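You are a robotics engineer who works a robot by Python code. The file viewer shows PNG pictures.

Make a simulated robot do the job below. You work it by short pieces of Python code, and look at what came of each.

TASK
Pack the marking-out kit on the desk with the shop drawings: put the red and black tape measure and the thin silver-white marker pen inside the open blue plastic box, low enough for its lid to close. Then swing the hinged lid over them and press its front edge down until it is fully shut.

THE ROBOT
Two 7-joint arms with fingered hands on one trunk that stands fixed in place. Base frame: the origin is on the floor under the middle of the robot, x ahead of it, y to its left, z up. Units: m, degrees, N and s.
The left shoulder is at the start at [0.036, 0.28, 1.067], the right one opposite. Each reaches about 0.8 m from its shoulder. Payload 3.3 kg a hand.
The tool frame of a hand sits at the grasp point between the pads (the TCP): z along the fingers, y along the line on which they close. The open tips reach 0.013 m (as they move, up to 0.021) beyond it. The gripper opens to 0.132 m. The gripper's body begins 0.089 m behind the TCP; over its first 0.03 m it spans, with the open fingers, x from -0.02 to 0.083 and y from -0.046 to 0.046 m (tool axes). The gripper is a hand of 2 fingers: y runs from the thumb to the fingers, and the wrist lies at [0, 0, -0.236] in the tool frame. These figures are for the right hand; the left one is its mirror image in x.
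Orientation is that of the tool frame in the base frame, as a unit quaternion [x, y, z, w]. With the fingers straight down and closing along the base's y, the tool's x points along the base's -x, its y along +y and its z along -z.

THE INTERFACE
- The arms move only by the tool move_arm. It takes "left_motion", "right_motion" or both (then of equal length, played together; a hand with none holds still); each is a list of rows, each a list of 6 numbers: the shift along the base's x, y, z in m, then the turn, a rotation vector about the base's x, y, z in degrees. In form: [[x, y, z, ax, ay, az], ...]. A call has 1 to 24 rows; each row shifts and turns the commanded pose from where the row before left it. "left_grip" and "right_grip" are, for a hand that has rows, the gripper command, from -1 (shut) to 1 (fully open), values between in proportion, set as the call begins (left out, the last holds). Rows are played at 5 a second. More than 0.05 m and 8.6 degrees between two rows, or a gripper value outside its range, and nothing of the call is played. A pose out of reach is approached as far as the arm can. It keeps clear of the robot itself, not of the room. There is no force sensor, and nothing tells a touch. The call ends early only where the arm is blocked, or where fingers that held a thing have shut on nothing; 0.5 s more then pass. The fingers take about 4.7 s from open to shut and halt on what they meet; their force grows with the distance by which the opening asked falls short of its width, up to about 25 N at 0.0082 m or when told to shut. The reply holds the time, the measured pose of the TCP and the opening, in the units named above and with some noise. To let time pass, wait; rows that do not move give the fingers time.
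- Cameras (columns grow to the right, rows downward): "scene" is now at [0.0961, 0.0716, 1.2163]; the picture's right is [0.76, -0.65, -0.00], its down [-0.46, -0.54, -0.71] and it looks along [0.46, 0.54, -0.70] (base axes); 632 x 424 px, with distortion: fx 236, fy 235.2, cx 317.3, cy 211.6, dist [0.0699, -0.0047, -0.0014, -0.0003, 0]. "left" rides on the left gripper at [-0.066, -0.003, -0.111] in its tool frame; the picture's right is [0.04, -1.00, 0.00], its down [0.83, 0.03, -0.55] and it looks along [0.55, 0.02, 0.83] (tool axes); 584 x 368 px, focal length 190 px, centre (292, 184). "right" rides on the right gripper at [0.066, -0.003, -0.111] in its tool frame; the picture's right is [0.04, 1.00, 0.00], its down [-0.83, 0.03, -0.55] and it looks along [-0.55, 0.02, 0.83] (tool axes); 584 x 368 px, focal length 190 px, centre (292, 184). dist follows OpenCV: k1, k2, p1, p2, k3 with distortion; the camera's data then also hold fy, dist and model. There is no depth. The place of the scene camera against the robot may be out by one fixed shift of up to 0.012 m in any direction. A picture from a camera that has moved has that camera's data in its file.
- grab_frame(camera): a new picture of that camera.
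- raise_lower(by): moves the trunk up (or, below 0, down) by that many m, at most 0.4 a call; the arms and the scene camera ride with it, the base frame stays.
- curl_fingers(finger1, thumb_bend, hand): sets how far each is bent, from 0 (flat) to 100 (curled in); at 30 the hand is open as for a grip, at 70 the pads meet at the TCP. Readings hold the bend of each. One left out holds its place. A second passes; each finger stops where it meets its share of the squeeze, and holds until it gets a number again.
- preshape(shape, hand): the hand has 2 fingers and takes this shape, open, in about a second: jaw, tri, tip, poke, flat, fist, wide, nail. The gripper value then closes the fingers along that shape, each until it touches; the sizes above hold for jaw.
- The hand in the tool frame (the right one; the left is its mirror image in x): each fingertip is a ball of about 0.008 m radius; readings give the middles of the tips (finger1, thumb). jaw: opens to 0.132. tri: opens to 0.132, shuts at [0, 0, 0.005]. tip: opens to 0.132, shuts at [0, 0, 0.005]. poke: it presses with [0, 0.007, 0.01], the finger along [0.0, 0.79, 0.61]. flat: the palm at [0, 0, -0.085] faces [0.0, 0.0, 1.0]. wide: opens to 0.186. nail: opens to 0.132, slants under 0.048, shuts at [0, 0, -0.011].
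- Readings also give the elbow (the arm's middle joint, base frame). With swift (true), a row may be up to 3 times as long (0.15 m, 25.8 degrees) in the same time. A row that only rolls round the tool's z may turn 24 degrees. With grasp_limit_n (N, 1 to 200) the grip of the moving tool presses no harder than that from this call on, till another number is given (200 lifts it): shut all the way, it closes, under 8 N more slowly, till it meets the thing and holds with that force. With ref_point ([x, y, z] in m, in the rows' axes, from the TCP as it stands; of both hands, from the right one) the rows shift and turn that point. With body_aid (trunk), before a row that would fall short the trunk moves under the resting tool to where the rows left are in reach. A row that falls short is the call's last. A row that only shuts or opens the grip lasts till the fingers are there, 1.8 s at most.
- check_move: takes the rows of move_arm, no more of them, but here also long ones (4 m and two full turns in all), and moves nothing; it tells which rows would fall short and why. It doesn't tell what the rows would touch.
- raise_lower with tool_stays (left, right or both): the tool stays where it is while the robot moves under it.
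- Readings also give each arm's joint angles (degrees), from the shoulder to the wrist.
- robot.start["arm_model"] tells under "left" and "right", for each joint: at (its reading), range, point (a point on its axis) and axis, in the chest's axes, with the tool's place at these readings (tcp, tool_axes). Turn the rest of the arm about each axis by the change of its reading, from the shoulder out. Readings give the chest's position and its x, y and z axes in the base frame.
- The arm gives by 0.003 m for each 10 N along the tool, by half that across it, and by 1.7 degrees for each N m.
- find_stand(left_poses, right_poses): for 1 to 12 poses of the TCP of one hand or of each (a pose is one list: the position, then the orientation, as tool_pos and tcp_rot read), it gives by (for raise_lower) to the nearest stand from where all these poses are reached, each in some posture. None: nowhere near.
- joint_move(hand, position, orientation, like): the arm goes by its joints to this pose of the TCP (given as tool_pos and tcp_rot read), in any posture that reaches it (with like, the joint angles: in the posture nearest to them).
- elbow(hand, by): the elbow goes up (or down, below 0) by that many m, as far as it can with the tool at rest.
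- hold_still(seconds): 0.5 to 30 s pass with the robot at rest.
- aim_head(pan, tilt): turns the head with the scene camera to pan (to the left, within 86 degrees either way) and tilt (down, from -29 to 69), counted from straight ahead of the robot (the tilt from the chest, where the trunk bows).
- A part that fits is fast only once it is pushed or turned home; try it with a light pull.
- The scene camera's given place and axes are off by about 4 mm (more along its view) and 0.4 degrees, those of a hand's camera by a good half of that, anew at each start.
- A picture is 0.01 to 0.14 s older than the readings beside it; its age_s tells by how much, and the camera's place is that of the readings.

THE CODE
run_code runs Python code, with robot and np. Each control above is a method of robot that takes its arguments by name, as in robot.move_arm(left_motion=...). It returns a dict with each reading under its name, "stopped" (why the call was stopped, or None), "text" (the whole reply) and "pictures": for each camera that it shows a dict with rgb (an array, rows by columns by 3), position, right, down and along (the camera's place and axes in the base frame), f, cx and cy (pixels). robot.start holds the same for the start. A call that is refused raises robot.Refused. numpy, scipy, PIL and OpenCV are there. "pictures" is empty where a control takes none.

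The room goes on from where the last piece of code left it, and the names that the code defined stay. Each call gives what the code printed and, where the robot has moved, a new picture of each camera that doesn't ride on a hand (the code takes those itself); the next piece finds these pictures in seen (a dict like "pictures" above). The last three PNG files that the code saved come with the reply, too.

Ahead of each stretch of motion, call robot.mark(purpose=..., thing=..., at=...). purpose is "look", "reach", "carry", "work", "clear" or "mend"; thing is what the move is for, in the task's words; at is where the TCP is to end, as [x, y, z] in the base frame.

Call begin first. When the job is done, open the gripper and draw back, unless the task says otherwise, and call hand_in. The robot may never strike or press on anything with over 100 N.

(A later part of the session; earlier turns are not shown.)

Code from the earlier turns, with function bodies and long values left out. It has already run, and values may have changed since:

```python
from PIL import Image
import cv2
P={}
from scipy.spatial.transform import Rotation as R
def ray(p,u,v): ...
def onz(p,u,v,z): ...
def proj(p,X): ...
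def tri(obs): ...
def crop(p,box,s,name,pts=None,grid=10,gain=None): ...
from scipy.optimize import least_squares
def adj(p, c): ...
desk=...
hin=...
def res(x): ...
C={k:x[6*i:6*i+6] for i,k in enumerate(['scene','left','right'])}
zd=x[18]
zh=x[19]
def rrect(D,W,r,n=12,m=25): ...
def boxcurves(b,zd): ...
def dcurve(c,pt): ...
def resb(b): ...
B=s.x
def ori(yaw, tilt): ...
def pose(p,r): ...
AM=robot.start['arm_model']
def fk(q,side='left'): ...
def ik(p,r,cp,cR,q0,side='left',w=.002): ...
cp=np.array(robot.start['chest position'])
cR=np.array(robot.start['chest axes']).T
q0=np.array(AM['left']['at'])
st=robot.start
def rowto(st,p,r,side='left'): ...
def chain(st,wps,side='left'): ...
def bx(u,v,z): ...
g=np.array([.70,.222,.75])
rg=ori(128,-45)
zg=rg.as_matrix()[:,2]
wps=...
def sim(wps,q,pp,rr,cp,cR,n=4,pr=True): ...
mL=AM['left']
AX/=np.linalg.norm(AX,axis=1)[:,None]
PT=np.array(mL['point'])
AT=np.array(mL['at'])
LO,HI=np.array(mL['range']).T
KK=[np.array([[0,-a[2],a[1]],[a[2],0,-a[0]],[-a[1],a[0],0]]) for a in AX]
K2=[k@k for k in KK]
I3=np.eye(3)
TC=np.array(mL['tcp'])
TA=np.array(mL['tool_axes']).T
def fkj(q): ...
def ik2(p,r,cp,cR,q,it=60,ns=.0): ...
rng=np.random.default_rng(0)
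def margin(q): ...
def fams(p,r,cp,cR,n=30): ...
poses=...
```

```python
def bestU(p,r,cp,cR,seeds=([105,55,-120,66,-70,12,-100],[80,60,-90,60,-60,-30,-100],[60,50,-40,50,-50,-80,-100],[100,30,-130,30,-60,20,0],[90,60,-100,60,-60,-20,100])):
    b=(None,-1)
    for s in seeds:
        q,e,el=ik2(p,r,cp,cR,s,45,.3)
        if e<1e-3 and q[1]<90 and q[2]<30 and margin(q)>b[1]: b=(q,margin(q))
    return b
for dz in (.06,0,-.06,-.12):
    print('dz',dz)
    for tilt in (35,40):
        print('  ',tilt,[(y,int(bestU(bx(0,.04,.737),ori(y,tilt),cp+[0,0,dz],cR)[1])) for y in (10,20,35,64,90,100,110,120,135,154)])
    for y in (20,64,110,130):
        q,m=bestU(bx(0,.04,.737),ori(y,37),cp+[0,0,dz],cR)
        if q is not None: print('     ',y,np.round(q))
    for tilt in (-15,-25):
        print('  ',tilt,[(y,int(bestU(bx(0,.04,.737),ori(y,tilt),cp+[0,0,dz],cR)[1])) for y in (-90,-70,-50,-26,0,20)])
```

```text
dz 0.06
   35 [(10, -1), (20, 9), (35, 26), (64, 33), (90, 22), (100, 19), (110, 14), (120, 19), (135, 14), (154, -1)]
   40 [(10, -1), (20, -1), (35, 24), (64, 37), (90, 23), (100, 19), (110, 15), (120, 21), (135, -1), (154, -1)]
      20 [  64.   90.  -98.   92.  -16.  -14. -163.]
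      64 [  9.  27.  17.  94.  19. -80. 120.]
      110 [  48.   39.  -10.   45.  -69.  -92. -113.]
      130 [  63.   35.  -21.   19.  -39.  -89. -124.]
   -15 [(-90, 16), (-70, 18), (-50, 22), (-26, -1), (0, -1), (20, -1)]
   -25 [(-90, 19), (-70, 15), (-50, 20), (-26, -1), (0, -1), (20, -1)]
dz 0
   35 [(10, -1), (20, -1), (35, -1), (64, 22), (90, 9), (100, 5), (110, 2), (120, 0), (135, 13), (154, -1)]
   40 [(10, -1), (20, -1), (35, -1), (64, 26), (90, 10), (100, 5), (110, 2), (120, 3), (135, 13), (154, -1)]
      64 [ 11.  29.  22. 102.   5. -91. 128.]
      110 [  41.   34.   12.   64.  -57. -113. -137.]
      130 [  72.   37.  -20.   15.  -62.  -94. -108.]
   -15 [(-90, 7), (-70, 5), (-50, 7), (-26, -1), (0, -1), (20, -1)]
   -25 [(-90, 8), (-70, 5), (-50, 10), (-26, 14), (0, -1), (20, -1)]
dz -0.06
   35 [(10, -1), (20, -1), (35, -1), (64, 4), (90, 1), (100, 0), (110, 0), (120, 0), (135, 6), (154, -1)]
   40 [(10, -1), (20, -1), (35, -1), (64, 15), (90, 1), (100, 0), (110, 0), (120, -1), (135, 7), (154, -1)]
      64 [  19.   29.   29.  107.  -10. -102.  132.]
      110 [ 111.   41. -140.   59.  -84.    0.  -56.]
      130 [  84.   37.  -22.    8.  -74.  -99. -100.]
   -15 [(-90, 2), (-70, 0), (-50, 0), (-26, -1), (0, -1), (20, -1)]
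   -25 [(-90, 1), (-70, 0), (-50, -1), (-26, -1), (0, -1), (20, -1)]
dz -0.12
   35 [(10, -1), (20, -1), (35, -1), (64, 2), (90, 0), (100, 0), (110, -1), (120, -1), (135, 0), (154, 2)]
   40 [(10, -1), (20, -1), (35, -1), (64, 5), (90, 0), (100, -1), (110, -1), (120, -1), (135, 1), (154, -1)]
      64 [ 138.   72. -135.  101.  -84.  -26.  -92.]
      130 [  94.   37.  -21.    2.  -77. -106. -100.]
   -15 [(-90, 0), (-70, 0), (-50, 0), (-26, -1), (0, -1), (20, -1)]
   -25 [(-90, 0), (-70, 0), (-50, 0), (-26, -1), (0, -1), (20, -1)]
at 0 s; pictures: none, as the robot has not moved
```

```python
def sim(wps,q,pp,rr,cp,cR,n=6,pr=True):
    out=[]
    for p,r in wps:
        em=0;mm=999
        for t in np.linspace(0,1,n+1)[1:]:
            q,e,el=ik2(pp+(np.array(p)-pp)*t,R.from_rotvec((r*rr.inv()).as_rotvec()*t)*rr,cp,cR,q,20,.15);em=max(e,em);mm=min(mm,margin(q))
        pp=np.array(p);rr=r;out.append(q)
        if pr: print('  ',np.round(q),round(em,4),int(mm),el)
    return out
def lean(r,deg):  # fingers lean toward the box front
    return R.from_rotvec(-np.radians(deg)*(bx(0,1,0)-bx(0,0,0)))*r
rg=ori(128,-50);zg=rg.as_matrix()[:,2]
qg=sim([(g-.12*zg,rg),(g,rg)],np.array([112,31,-110,37,-54,46,-25.]),g-.12*zg,rg,cp+[0,0,-.12],cR)[-1]
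for dz in (.05,.08):
  for y in (120,130):
    print(dz,y)
    w=[(bx(0,.04,.82),ori(y,40)),(bx(-.01,.04,.737),ori(y,40)),(bx(0.02,0,.83),ori(y,35)),([.33,.27,.80],ori(84,0)),([.33,.27,.725],ori(84,0)),([.33,.29,.82],ori(84,0)),(bx(.01,-.03,.82),ori(25,0)),(bx(.01,-.03,.73),ori(25,0)),(bx(0,-.022,.94),ori(40,0)),(bx(-.16,0,.93),lean(ori(64,0),15)),(bx(-.16,0,.86),lean(ori(64,0),20)),(bx(-.04,0,.88),lean(ori(64,0),15)),(bx(.055,0,.78),lean(ori(64,0),0))]
    sim(w,qg,g+[0,0,.12+dz],rg,cp+[0,0,dz],cR)
```

```text
[108.  35. -99.  41. -55.  41. -28.] 0.0 29 [0.2857 0.4243 1.001 ]
   [  96.   14. -124.   16.  -15.   55.    2.] 0.0 14 [0.3249 0.3293 0.9377]
0.05 120
   [  97.   28. -146.   31.  -84.   14.  -58.] 0.0009 0 [0.3007 0.4061 1.1025]
   [  81.   25. -147.   17.  -76.   19.  -57.] 0.0037 0 [0.2943 0.3882 1.0287]
   [ 108.   33. -145.   55.  -84.   13.  -45.] 0.0002 0 [0.2886 0.4252 1.1521]
   [ 112.   40. -118.  124.  -69.    2.  -14.] 0.0 0 [0.2692 0.448  1.1765]
   [  96.   39. -115.  116.  -68.   -9.  -21.] 0.0 14 [0.2782 0.4458 1.1097]
   [ 116.   44. -118.  125.  -71.    6.  -17.] 0.0 12 [0.2523 0.4655 1.1875]
   [ 118.   66. -127.   73.  -79.   13. -150.] 0.0 4 [0.1698 0.5385 1.1568]
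   [  97.   65. -117.   68.  -67.   10. -150.] 0.0 7 [0.1825 0.5347 1.1088]
   [ 143.   58. -147.   71.  -84.   26. -138.] 0.0192 0 [0.1637 0.5206 1.2264]
   [ 129.   67. -147.   26.  -84.   43. -163.] 0.1048 0 [0.1044 0.5605 1.1713]
   [ 129.   79. -147.   30.  -84.   45. -168.] 0.0963 0 [0.0973 0.5669 1.1349]
   [ 156.   82. -147.   73.  -84.   15. -127.] 0.0425 0 [0.0844 0.5674 1.154 ]
   [ 101.   51. -121.   45.  -74.   21. -120.] 0.0 0 [0.2376 0.4935 1.1242]
0.05 130
   [  97.   30. -147.   32.  -84.   17.  -51.] 0.0223 0 [0.2981 0.4115 1.1038]
   [  84.   27. -147.   24.  -77.   21.  -47.] 0.0324 0 [0.2918 0.3727 1.0066]
   [ 105.   31. -147.   48.  -84.   19.  -41.] 0.0236 0 [0.2934 0.4187 1.1424]
   [ 112.   40. -118.  124.  -69.    2.  -14.] 0.0 0 [0.2692 0.4479 1.1766]
   [  96.   39. -115.  116.  -68.   -9.  -21.] 0.0 14 [0.2782 0.4458 1.1097]
   [ 116.   44. -118.  125.  -71.    6.  -17.] 0.0 12 [0.2523 0.4655 1.1875]
   [ 118.   66. -127.   73.  -79.   13. -150.] 0.0 4 [0.1698 0.5385 1.1568]
   [  97.   65. -117.   68.  -67.   10. -150.] 0.0 7 [0.1825 0.5347 1.1088]
   [ 143.   58. -147.   71.  -84.   26. -138.] 0.0192 0 [0.1637 0.5206 1.2264]
   [ 129.   67. -147.   26.  -84.   43. -163.] 0.1048 0 [0.1044 0.5605 1.1713]
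   [ 129.   79. -147.   30.  -84.   45. -168.] 0.0963 0 [0.0973 0.5669 1.1349]
   [ 156.   82. -147.   73.  -84.   15. -127.] 0.0425 0 [0.0844 0.5674 1.154 ]
   [ 101.   51. -121.   45.  -74.   21. -120.] 0.0 0 [0.2376 0.4935 1.1242]
0.08 120
   [  88.   25. -147.   19.  -82.   18.  -62.] 0.0012 0 [0.3031 0.3883 1.0916]
   [  74.   22. -147.    9.  -73.   22.  -58.] 0.0116 0 [0.2905 0.3959 1.0575]
   [ 101.   33. -139.   50.  -84.    9.  -46.] 0.0043 0 [0.2911 0.425  1.1553]
   [ 106.   40. -117.  122.  -69.   -3.  -17.] 0.0 1 [0.2749 0.4473 1.1804]
   [  89.   39. -113.  112.  -67.  -13.  -25.] 0.0 15 [0.2771 0.4442 1.1127]
   [ 109.   44. -117.  123.  -71.    0.  -19.] 0.0 13 [0.2591 0.4653 1.1924]
   [ 111.   67. -122.   72.  -75.   11. -150.] 0.0 7 [0.1727 0.5391 1.1699]
   [  90.   63. -116.   65.  -62.   10. -150.] 0.0 11 [0.1893 0.5296 1.1226]
   [ 141.   60. -147.   71.  -84.   25. -139.] 0.0 0 [0.1642 0.5244 1.2472]
   [ 126.   70. -147.   26.  -84.   45. -164.] 0.0847 0 [0.1006 0.5637 1.1879]
   [ 142.   87. -147.   40.  -84.   30. -164.] 0.0745 0 [0.0742 0.5714 1.152 ]
   [ 129.   86. -120.   73.  -83.   10. -128.] 0.0311 0 [0.0824 0.5699 1.1604]
   [  95.   50. -118.   42.  -71.   21. -121.] 0.0 4 [0.2421 0.489  1.1338]
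0.08 130
   [  86.   23. -147.   13.  -84.   23.  -59.] 0.0258 0 [0.2989 0.4081 1.1213]
   [  76.   23. -147.   13.  -74.   26.  -49.] 0.0366 0 [0.2908 0.4082 1.0771]
   [  97.   27. -147.   36.  -84.   22.  -46.] 0.0303 0 [0.3036 0.4    1.1354]
   [ 106.   40. -117.  122.  -69.   -3.  -17.] 0.0 0 [0.2749 0.4472 1.1805]
   [  89.   39. -113.  112.  -67.  -13.  -25.] 0.0 15 [0.2771 0.4442 1.1127]
   [ 109.   44. -117.  123.  -71.    0.  -19.] 0.0 13 [0.2591 0.4653 1.1924]
   [ 111.   67. -122.   72.  -75.   11. -150.] 0.0 7 [0.1727 0.5391 1.1699]
   [  90.   63. -116.   65.  -62.   10. -150.] 0.0 11 [0.1893 0.5296 1.1226]
   [ 141.   60. -147.   71.  -84.   25. -139.] 0.0 0 [0.1642 0.5244 1.2472]
   [ 126.   70. -147.   26.  -84.   45. -164.] 0.0847 0 [0.1006 0.5637 1.1879]
   [ 142.   87. -147.   40.  -84.   30. -164.] 0.0745 0 [0.0742 0.5714 1.152 ]
   [ 129.   86. -120.   73.  -83.   10. -128.] 0.0311 0 [0.0824 0.5699 1.1604]
   [  95.   50. -118.   42.  -71.   21. -121.] 0.0 4 [0.2421 0.489  1.1338]
at 0 s; pictures: none, as the robot has not moved
```

```python
def show(r):
    global st
    st=r
    print('stopped:',r['stopped'],'t',r['clock'],'pos',r['left_tool_pos'],'rot',r['left_tcp_rot'],'w',r['left_grip_width'],'bend',r['left_bend'],'tips',r['left_fingertips'],'q',r['left_joint angles'],'chest',r['chest position'],r['chest axes'][0])
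def snap(c,name=None,s=2):
    p=robot.grab_frame(camera=c)['pictures'][c]
    if name: Image.fromarray(p['rgb']).resize((p['rgb'].shape[1]*s,p['rgb'].shape[0]*s),Image.LANCZOS).save(name)
    return p
pre=g-.12*zg
robot.mark(purpose='reach',thing='red and black tape measure',at=[float(v) for v in g])
r=robot.joint_move(hand='left',position=[float(v) for v in pre+[0,0,.12]],orientation=[float(v) for v in rg.as_quat()],like=[108,35,-99,41,-55,41,-28])
show(r)
L1=snap('left','a.png')
```

```text
stopped: None t 4.1 pos [0.6461, 0.295, 0.9466] rot [0.815, -0.396, 0.38, 0.187] w 0.1318 bend [30.0, 30.0] tips [[-0.0005, 0.074, 0.0054], [-0.0006, -0.0745, 0.0058]] q [108.0, 35.2, -99.4, 41.3, -54.1, 40.8, -27.9] chest [0.0198, 0.0022, 1.0677] [0.9968, -0.0002, -0.0805]
at 4 s; pictures: scene, a.png
```

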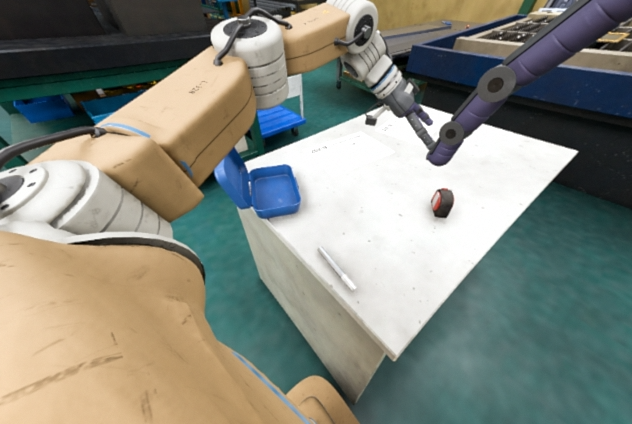

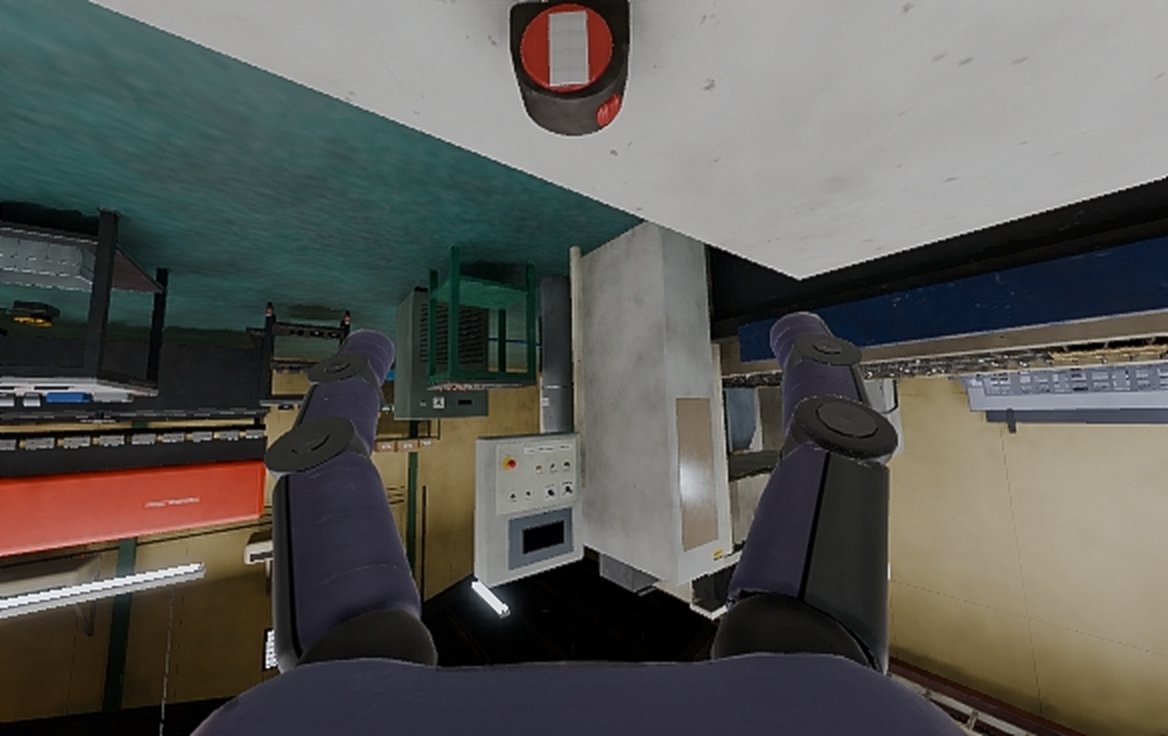

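```python
S1=seen['scene'];R1=snap('right')
r=robot.raise_lower(by=-.12);show(r);print(r['right_tool_pos'],r['chest axes'])
L2=snap('left','a.png');R2=snap('right','b.png')
```

```text
stopped: None t 6.1 pos [0.6445, 0.2947, 0.8273] rot [0.814, -0.398, 0.38, 0.184] w 0.1318 bend [30.0, 30.0] tips [[-0.0005, 0.074, 0.0054], [-0.0006, -0.0745, 0.0058]] q [110.9, 41.4, -88.7, 51.9, -59.9, 31.2, -28.9] chest [0.0376, 0.0024, 0.9458] [0.986, -0.0004, -0.1667]
[0.2874, 0.0563, 0.9933] [[0.986, -0.0004, -0.1667], [0.0, 1.0, -0.0021], [0.1667, 0.002, 0.986]]
at 6 s; pictures: scene, a.png, b.png
```

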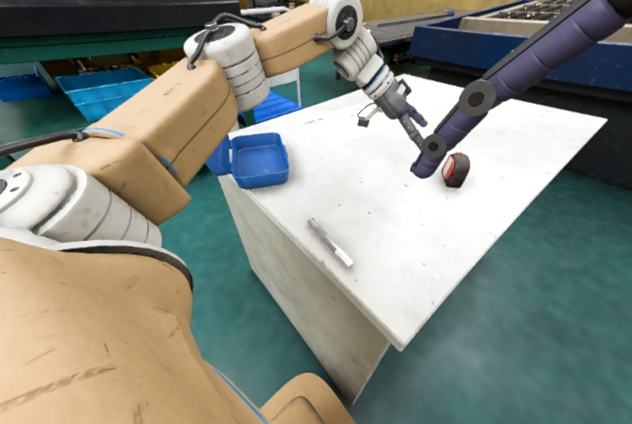

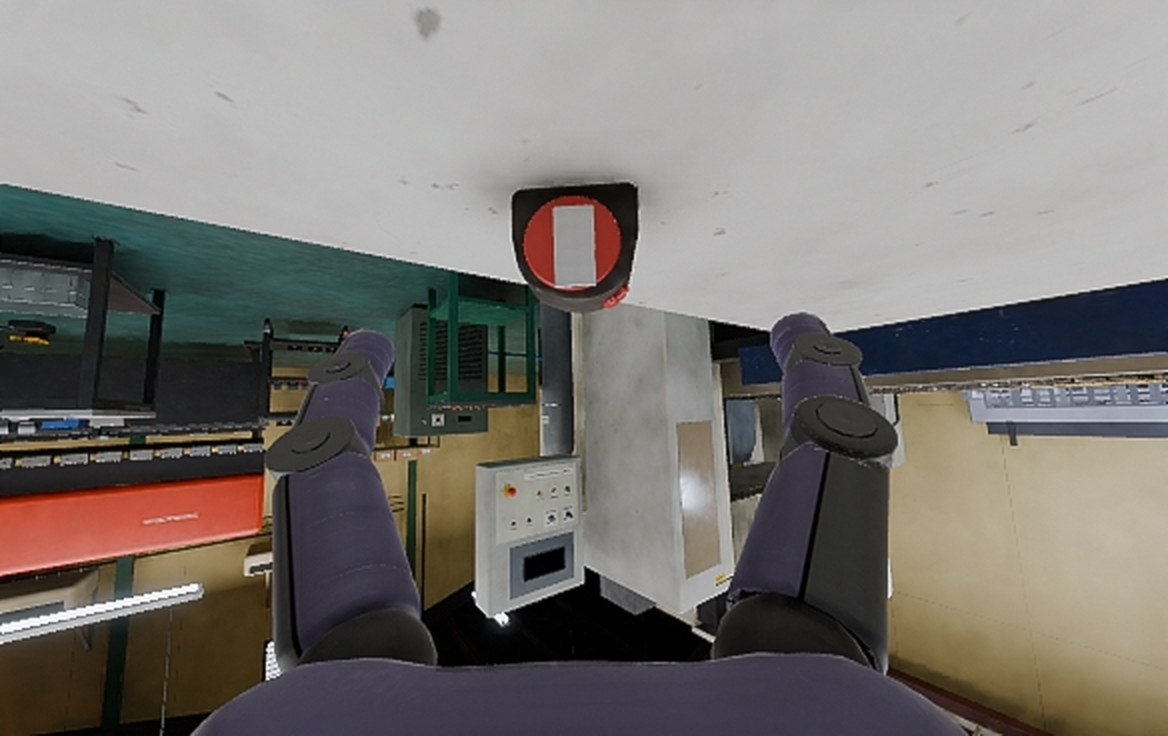

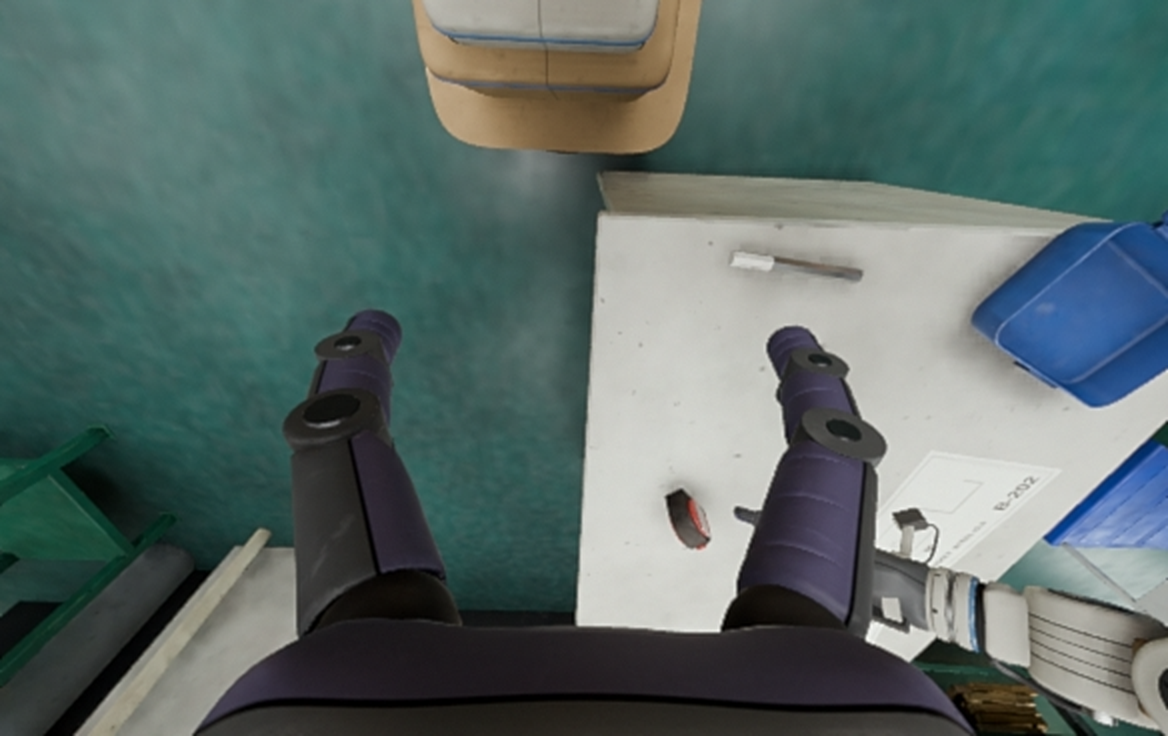

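```python
S2=seen['scene']
crop(L1,(235,0,375,100),8,'a.png',gain=.7)
crop(L2,(235,70,375,170),8,'b.png',gain=.7)
crop(R2,(290,95,445,290),6,'c.png',gain=2)
```

```text
at 6 s; pictures: a.png, b.png, c.png
```

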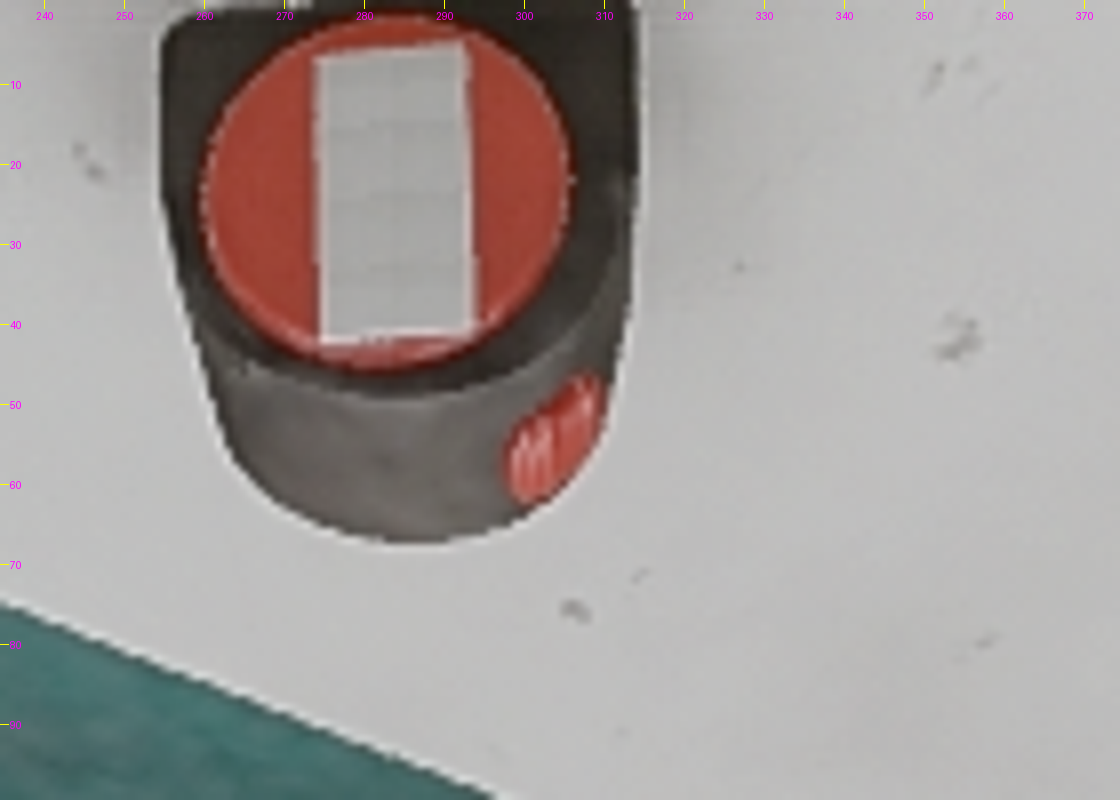

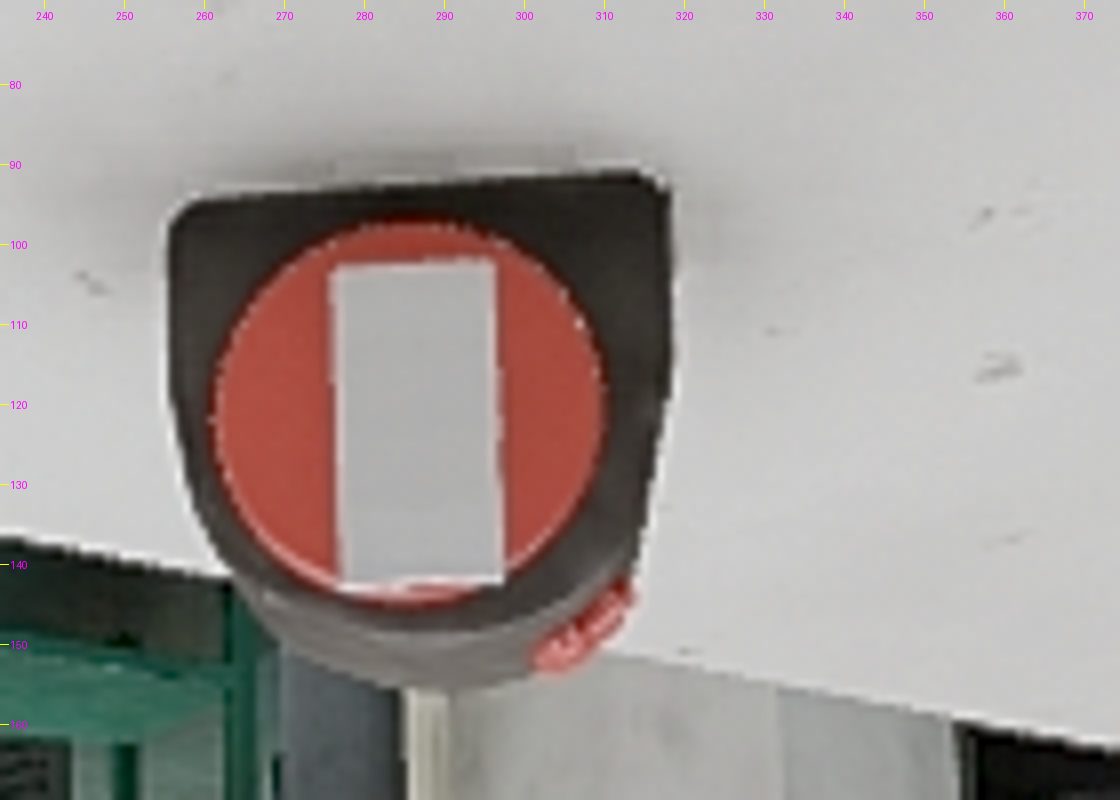

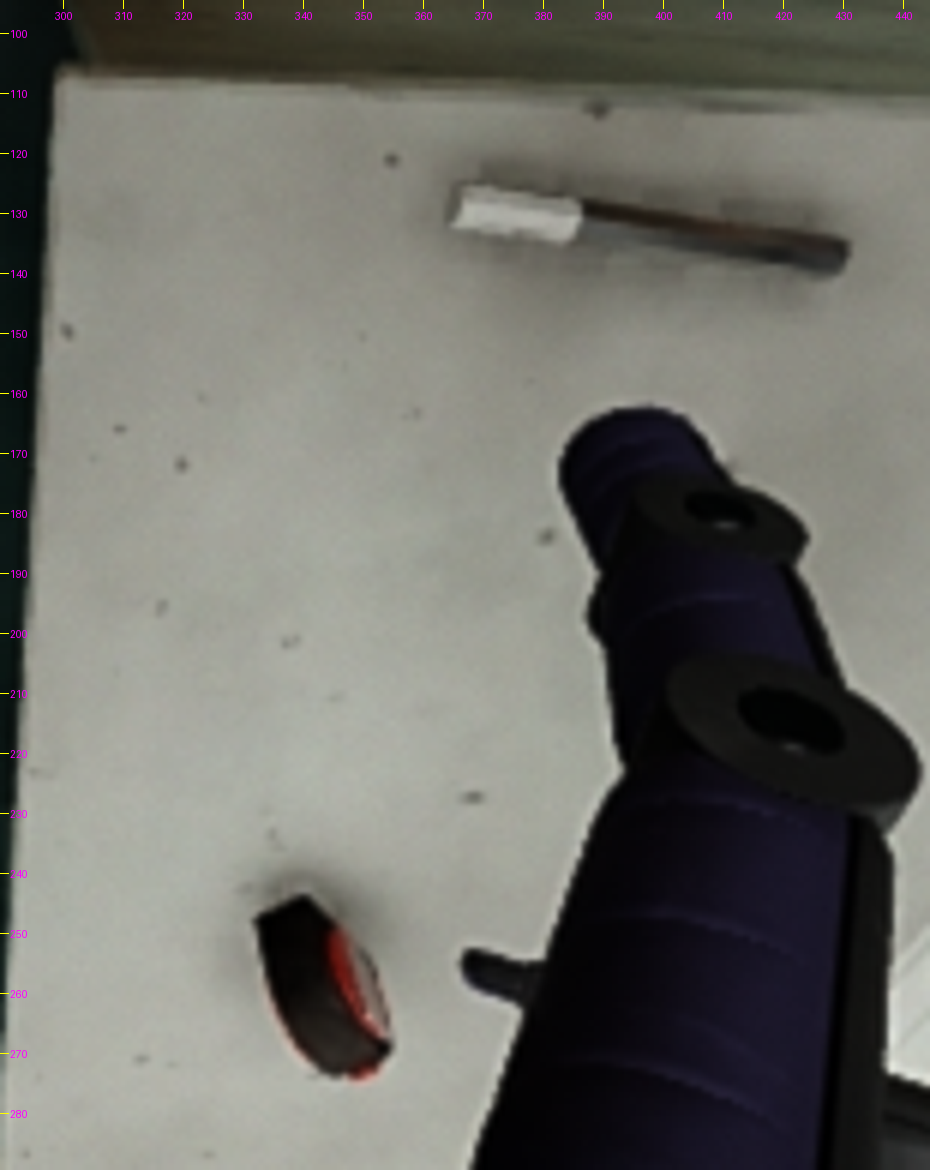

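```python
IM={'S0':('scene',P['scene']),'L0':('left',P['left']),'R0':('right',P['right']),'L1':('left',L1),'L2':('left',L2),'R2':('right',R2),'S2':('scene',S2)}
nm={'scene':'S0','left':'L0','right':'R0'}
pts=[['desk',{nm[k]:v for k,v in o.items()}] for o in desk]+[['hinge',{nm[k]:v for k,v in o.items()}] for o in hin]
for i,uv in {0:(354.7,121),1:(389.3,112.7),3:(380.5,183.9),4:(319.6,171.8),5:(300.6,149.6),6:(368.2,227.3),7:(337.8,201.4),8:(298.8,107)}.items(): pts[i][1]['R2']=uv
pts[6][1]['L2']=(213.5,11)
pts[9][1]['L1']=(400.5,139.5)
pts+=[['desk',dict(L1=(354.2,42),L2=(359.3,115.5))],['desk',dict(L1=(351.7,8.3),L2=(357.8,96.2))],['desk',dict(L1=(246.3,20.8),L2=(246.6,105.7))],['desk',dict(L1=(327,32.8),L2=(331,110.9))],['desk',dict(L1=(357.5,79.7),L2=(361,136.8))]]
n0=len(pts)
pts+=[['free',dict(L1=a,L2=b)] for a,b in [((273.7,6.5),(275.7,102.7)),((292.7,4.7),(296.3,101.7)),((294,41),(297.5,142.3)),((274.3,42.7),(276.8,143.5)),((283,24.2),(285.6,121))]]
pts+=[['free',dict(L1=(304,55),L2=(308,149),R0=(339.5,234.8),S0=(444,188.5),R2=(350.5,273.5))]]
def bundle():
    global C,zd,zh,XS
    names=['scene','left','right']
    def X_of(x,j):
        X=x[20+3*j:23+3*j].copy()
        if pts[j][0]=='desk': X[2]=x[18]
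        if pts[j][0]=='hinge': X[2]=x[19]
        return X
    def res(x):
        cams={k:adj(p,x[6*names.index(c):6*names.index(c)+6]) for k,(c,p) in IM.items()}
        r=list(x[:3]/.007)+list(x[3:6]/np.radians(.3))
        for i in (1,2): r+=list(x[6*i:6*i+3]/.002)+list(x[6*i+3:6*i+6]/np.radians(.25))
        for j,(t,o) in enumerate(pts):
            X=X_of(x,j)
            if t!='free': r.append(x[22+3*j]-.72)
            for k,uv in o.items(): r+=list((proj(cams[k],X)[0]-uv)/.5)
        return np.array(r)
    x0=np.r_[np.zeros(18),.72,.75,np.concatenate([tri([(IM[k][1],*uv) for k,uv in o.items()])[0] for t,o in pts])]
    s=least_squares(res,x0,x_scale=.01,loss='soft_l1');x=s.x;cov=np.linalg.inv(s.jac.T@s.jac)
    print(s.cost,np.abs(s.fun).max(),x[:18].reshape(3,6),x[18:20],np.sqrt(np.diag(cov))[18:20])
    C={k:x[6*i:6*i+6] for i,k in enumerate(names)};zd,zh=x[18:20];XS=np.array([X_of(x,j) for j in range(len(pts))])
bundle();print(XS[n0:])
A=lambda k:adj(IM[k][1],C[IM[k][0]])
a,b=onz(A('L2'),259,94.5,zd),onz(A('L2'),314,90.7,zd);print(a,b,np.degrees(np.arctan2(*(b-a)[1::-1])))
def onplane(p,u,v,X,n):
    o,d=ray(p,u,v);return o+d*((X-o)@n)/(d@n)
e=(b-a)/np.linalg.norm(b-a);n=np.array([-e[1],e[0],0])
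for uv in [(255.5,98),(255.7,116),(257.5,128),(262,138),(286,148.7),(308,140),(316,125),(318.5,110),(318.3,94)]:
    X=onplane(A('L2'),*uv,a,n);print(uv,round((X-a)@e,4),round(X[2]-zd,4))
top=onplane(A('L2'),286,148.7,a,n)[2]
for k,uv in [('L1',(284,49.3)),('L1',(286,67.3)),('L2',(288,155.3))]: print('n',(onz(A(k),*uv,top)-a)@n)
for k,uv in [('R2',(331.7,247.5)),('R2',(340.3,243.3)),('S0',(434,216.5)),('S0',(446,217.5))]: X=onz(A(k),*uv,zd+.002);print(k,(X-a)@n,(X-a)@e)
print([( round((X-a)@e,4),round((X-a)@n,4)) for X in XS[n0:]])
```

```text
16.21441316275522 3.194235370999138 [[ 0.0082  0.0021 -0.0032  0.0002 -0.0054  0.0001]
 [ 0.0054 -0.0004 -0.0003 -0.0016 -0.0019 -0.0062]
 [-0.0002  0.0028 -0.0007  0.0008  0.0024 -0.0007]] [0.7192 0.7612] [0.0016 0.0051]
[[0.6779 0.2316 0.7338]
 [0.6947 0.2467 0.7345]
 [0.6951 0.2466 0.7804]
 [0.6779 0.2321 0.7807]
 [0.688  0.2354 0.754 ]
 [0.7161 0.2394 0.7826]]
[0.666  0.2139 0.7192] [0.714  0.2552 0.7192] 40.719656953376315
(255.5, 98) -0.0041 0.004
(255.7, 116) -0.004 0.0258
(257.5, 128) -0.002 0.0402
(262, 138) 0.003 0.0522
(286, 148.7) 0.0298 0.0659
(308, 140) 0.0544 0.0572
(316, 125) 0.0638 0.0405
(318.5, 110) 0.0673 0.0233
(318.3, 94) 0.0679 0.0043
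n 0.0005714424418786679
n -0.028710198938947308
n -0.028153489697168622
R2 -0.027373893916898855 -0.0018008874967688337
R2 0.0023995566057792425 -0.0014028687287563886
S0 0.00270715769106281 -0.0005109801927954266
S0 -0.029207420976336863 0.0004498424230608997
[(np.float64(0.0205), np.float64(0.0056)), (np.float64(0.0431), np.float64(0.0061)), (np.float64(0.0433), np.float64(0.0058)), (np.float64(0.0208), np.float64(0.006)), (np.float64(0.0307), np.float64(0.0019)), (np.float64(0.0545), np.float64(-0.0133))]
at 6 s; pictures: none, as the robot has not moved
```

```python
def tipsw(s,side='left'):
    return np.array(s[side+'_tool_pos'])+R.from_quat(s[side+'_tcp_rot']).apply(s[side+'_fingertips'])
def ball(p,X,rad=.008):
    d=X-p['position'];d/=np.linalg.norm(d);u=np.cross(d,[0.3,0.2,1]);u/=np.linalg.norm(u);v=np.cross(d,u)
    return proj(p,np.array([X]+[X+rad*(np.cos(t)*u+np.sin(t)*v) for t in np.linspace(0,6.28,24)]))
T=tipsw(st)
crop(L2,(150,140,440,200),5,'a.png',np.vstack([ball(L2,t) for t in T]),gain=.6)
crop(A('L2'),(150,140,440,200),5,'b.png',np.vstack([ball(A('L2'),t) for t in T]),gain=.6)
T2=tipsw(st,'right')
crop(A('R2'),(150,140,440,270),5,'c.png',np.vstack([ball(A('R2'),t) for t in list(T2)+[T[0]]]),gain=.6)
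```

```text
at 6 s; pictures: a.png, b.png, c.png
```

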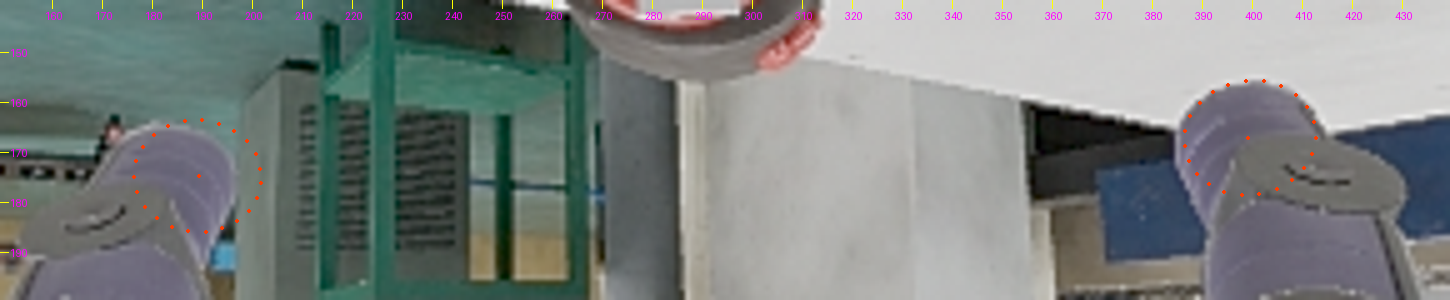

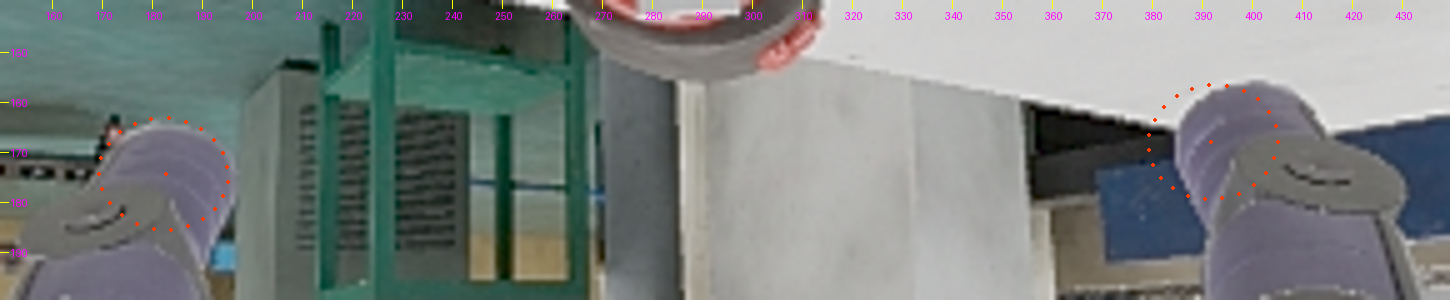

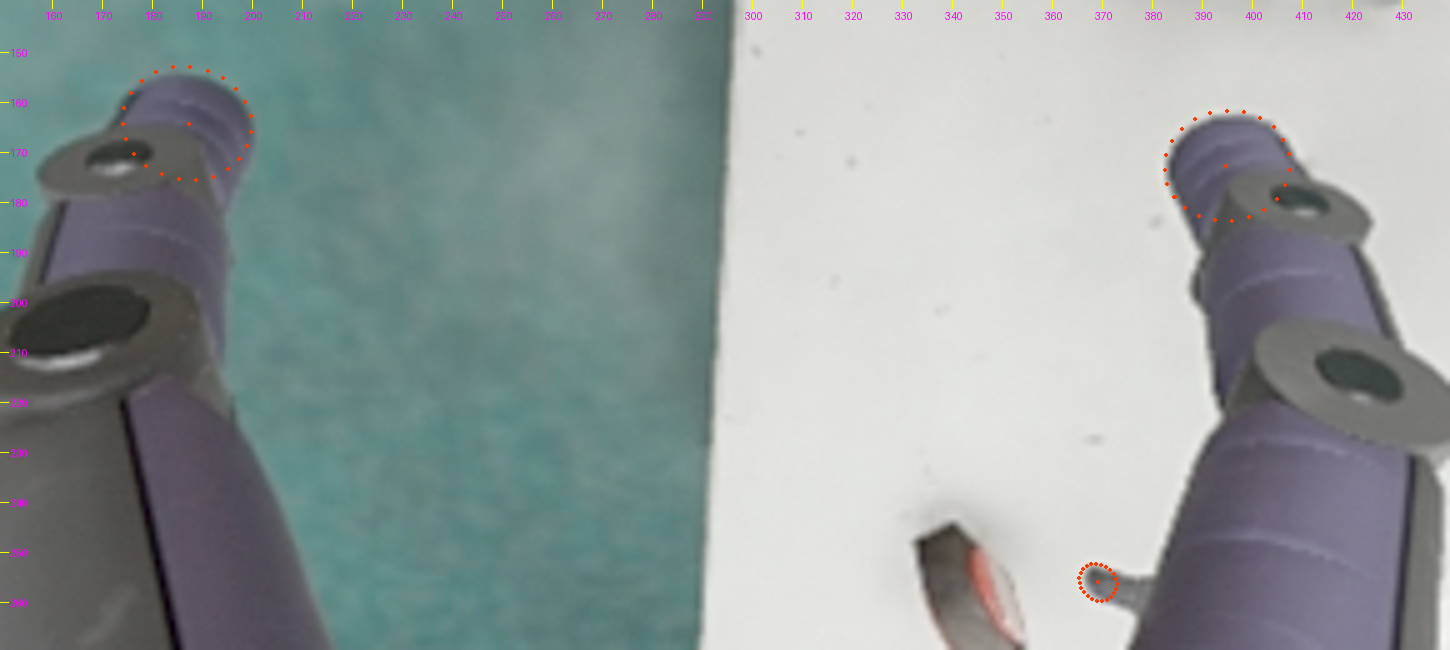

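```python
known=[('L2',T[0],(184,175.7)),('L2',T[1],(398,167.5)),('R2',T2[1],(186.5,165.5)),('R2',T2[0],(395,173.5)),('R2',T[0],(369.5,255.8))]
def bundle():
    global C,zd,zh,XS
    names=['scene','left','right']
    def X_of(x,j):
        X=x[20+3*j:23+3*j].copy()
        if pts[j][0]=='desk': X[2]=x[18]
        if pts[j][0]=='hinge': X[2]=x[19]
        return X
    def res(x):
        cams={k:adj(p,x[6*names.index(c):6*names.index(c)+6]) for k,(c,p) in IM.items()}
        r=list(x[:3]/.007)+list(x[3:6]/np.radians(.3))
        for i in (1,2): r+=list(x[6*i:6*i+3]/.002)+list(x[6*i+3:6*i+6]/np.radians(.25))
        for k,X,uv in known: r+=list((proj(cams[k],X)[0]-uv)/.7)
        for j,(t,o) in enumerate(pts):
            X=X_of(x,j)
            if t!='free': r.append(x[22+3*j]-.72)
            for k,uv in o.items(): r+=list((proj(cams[k],X)[0]-uv)/.7)
        return np.array(r)
    x0=np.r_[np.zeros(18),.72,.75,np.concatenate([tri([(IM[k][1],*uv) for k,uv in o.items()])[0] for t,o in pts])]
    s=least_squares(res,x0,x_scale=.01);x=s.x;cov=np.linalg.inv(s.jac.T@s.jac)
    print(s.cost,np.abs(s.fun).max(),x[:18].reshape(3,6),x[18:20],np.sqrt(np.diag(cov))[18:20])
    C={k:x[6*i:6*i+6] for i,k in enumerate(names)};zd,zh=x[18:20];XS=np.array([X_of(x,j) for j in range(len(pts))])
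bundle();print(XS[n0:])
a,b=onz(A('L2'),259,94.5,zd),onz(A('L2'),314,90.7,zd);ty=np.degrees(np.arctan2(*(b-a)[1::-1]));print(a,b,ty)
e=(b-a)/np.linalg.norm(b-a);n=np.array([-e[1],e[0],0])
tc=a+.031*e-.0135*n+[0,0,.030];print(tc)
rg=ori(ty+90,-50);zg=rg.as_matrix()[:,2]
g=tc-.007*zg
print(g,robot.check_move(left_motion=chain(st,[(g,rg)]))['text'])
print('lowest of body',[(g+rg.apply(v))[2]-zd for v in ([-.083,0,-.089],[-.095,0,-.12])])
```

```text
18.087968567920267 1.9064578821600469 [[ 0.0063  0.0023 -0.0016 -0.0005 -0.0016  0.0015]
 [ 0.0025 -0.0004  0.002   0.0014  0.0001 -0.0013]
 [ 0.0003  0.002  -0.0001  0.0008  0.0008  0.0016]] [0.7186 0.7623] [0.0008 0.0056]
[[0.6773 0.2295 0.733 ]
 [0.6941 0.2446 0.7338]
 [0.6945 0.2441 0.7796]
 [0.6773 0.2296 0.7797]
 [0.6874 0.2331 0.7532]
 [0.7148 0.2377 0.7823]]
[0.6652 0.2121 0.7186] [0.7132 0.2529 0.7186] 40.331290749554505
[0.6976 0.2219 0.7486]
[0.6941 0.226  0.7531] every row is in reach
left fingertips at the last pose, as now bent (base frame): [[0.639, 0.175, 0.75], [0.753, 0.271, 0.749]]
lowest of body [np.float64(0.028125921751032568), np.float64(0.03885980433388758)]
at 6 s; pictures: scene
```

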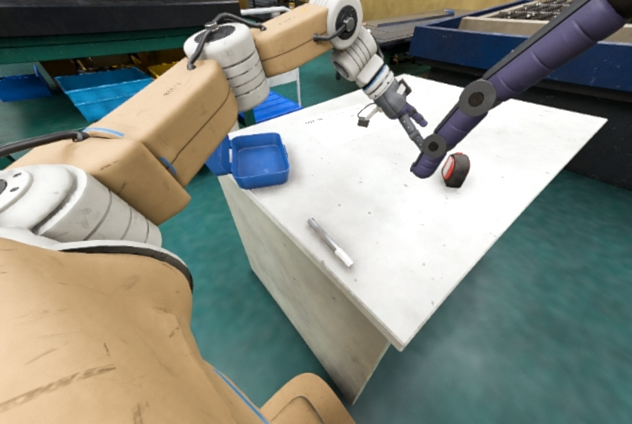

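```python
from scipy.spatial.transform import Slerp
from scipy.interpolate import PchipInterpolator
def path(wps,v=.03,w=6.,s=None,ease=True):
    s=s or st
    ps=np.array([s['left_tool_pos']]+[p for p,_ in wps],float);rs=R.concatenate([R.from_quat(s['left_tcp_rot'])]+[r for _,r in wps])
    d=np.maximum(np.linalg.norm(np.diff(ps,axis=0),axis=1)/v,np.degrees((rs[1:]*rs[:-1].inv()).magnitude())/w);t=np.r_[0,np.cumsum(np.maximum(d,1e-3))]
    N=int(np.ceil(t[-1]+(1 if ease else 0)))
    wt=np.ones(N)
    if ease and N>2: wt[0]=.6;wt[-1]=.45
    tt=np.clip(np.cumsum(wt)/wt.sum()*t[-1],0,t[-1])
    pp=PchipInterpolator(t,ps)(tt);rr=Slerp(t,rs)(tt)
    return chain(s,[(pp[i],rr[i]) for i in range(N)])
def go(wps,v=.03,w=6.,**k):
    rows=path(wps,v,w);assert len(rows)<=24,len(rows)
    r=robot.move_arm(left_motion=rows,**k);show(r)
    print('err',np.array(r['left_tool_pos'])-wps[-1][0],(R.from_quat(r['left_tcp_rot'])*wps[-1][1].inv()).as_rotvec(degrees=True));return r
fl=lambda p:[float(v) for v in p]
rg=ori(ty+90,-52);zg=rg.as_matrix()[:,2];g=tc-.009*zg
robot.mark(purpose='reach',thing='red and black tape measure',at=fl(g))
r=go([(g,rg)],v=.02,left_grip=.45)
print(tipsw(st),tc)
L3=snap('left','a.png');R3=snap('right');crop(R3,(310,225,400,295),12,'b.png')
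```

```text
stopped: None t 8.0 pos [0.6946, 0.2286, 0.7541] rot [0.816, -0.378, 0.395, 0.186] w 0.0918 bend [41.0, 42.0] tips [[0.0002, 0.0565, 0.0051], [-0.0003, -0.0557, 0.0055]] q [99.9, 28.6, -88.0, 40.7, -47.1, 27.8, -26.6] chest [0.0382, 0.0022, 0.9463] [0.9859, -0.0002, -0.1673]
err [ 0.0016  0.0013 -0.0001] [-0.0237  0.3504 -0.1796]
[[0.6541 0.189  0.7514]
 [0.7398 0.2613 0.7502]] [0.6976 0.2219 0.7486]
at 8 s; pictures: scene, a.png, b.png
```

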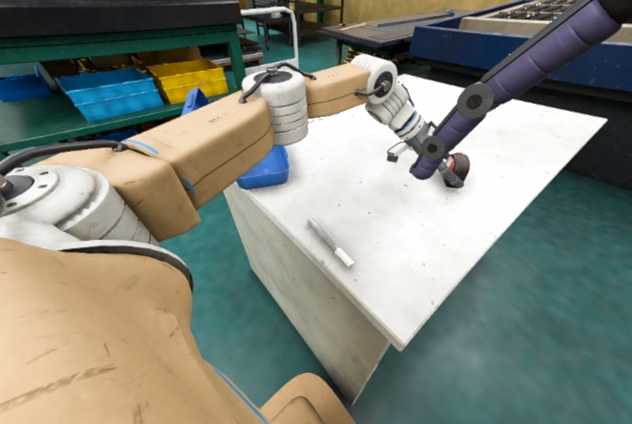

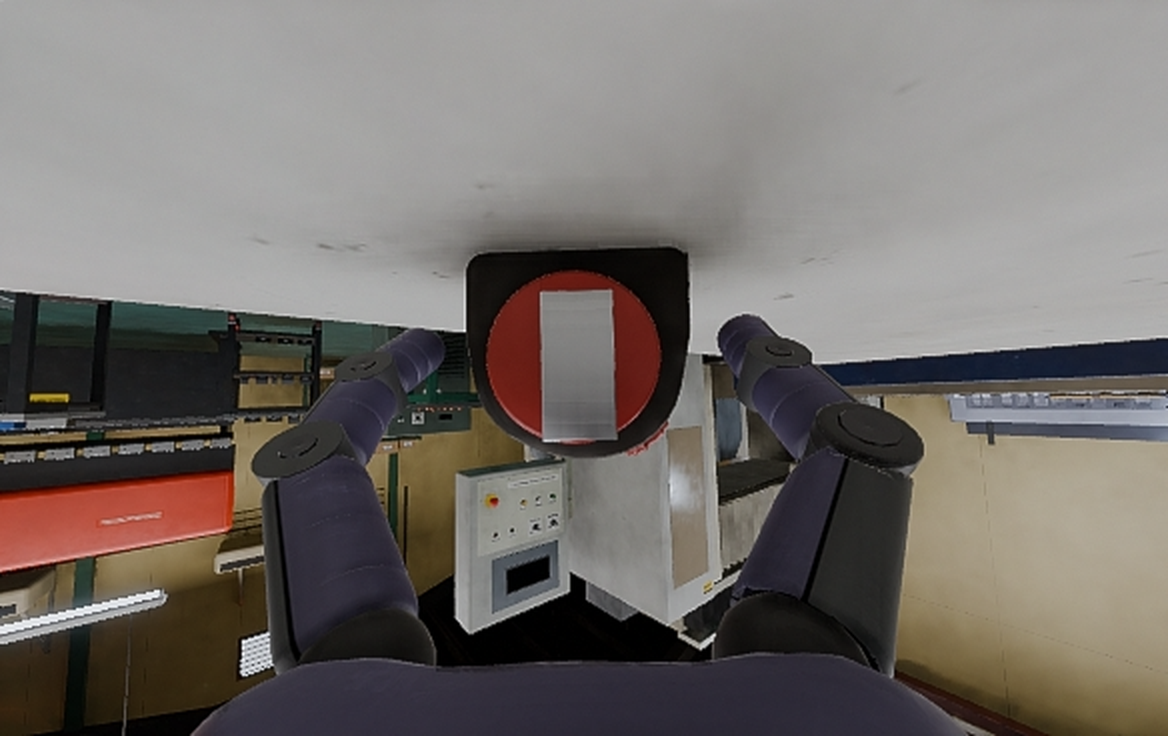

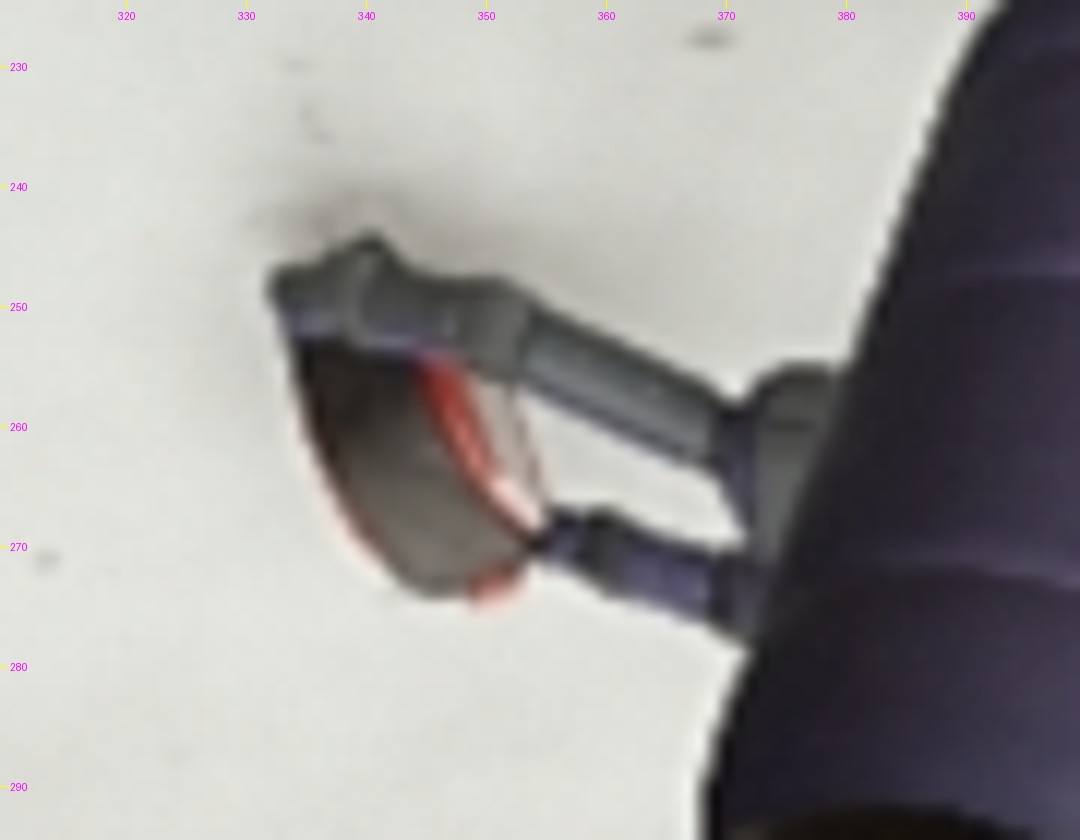

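```python
d=tc-tipsw(st).mean(0)
r=robot.move_arm(left_motion=[fl(d)+[0,0,0],[0]*6,[0]*6,[0]*6,[0]*6],left_grip=-1);show(r)
print(tipsw(st),tipsw(st).mean(0)-tc)
L4=snap('left','a.png');st_grasp=st
```

```text
stopped: None t 10.2 pos [0.6915, 0.2246, 0.7518] rot [0.817, -0.377, 0.395, 0.185] w 0.0644 bend [52.0, 49.0] tips [[0.0002, 0.0381, 0.0051], [-0.0002, -0.0424, 0.0037]] q [99.3, 29.5, -86.6, 43.5, -47.1, 25.6, -25.9] chest [0.0384, 0.0023, 0.9462] [0.9859, -0.0003, -0.1676]
[[0.6651 0.1968 0.749 ]
 [0.7256 0.2499 0.7492]] [-0.0022  0.0014  0.0004]
at 10 s; pictures: scene, a.png
```

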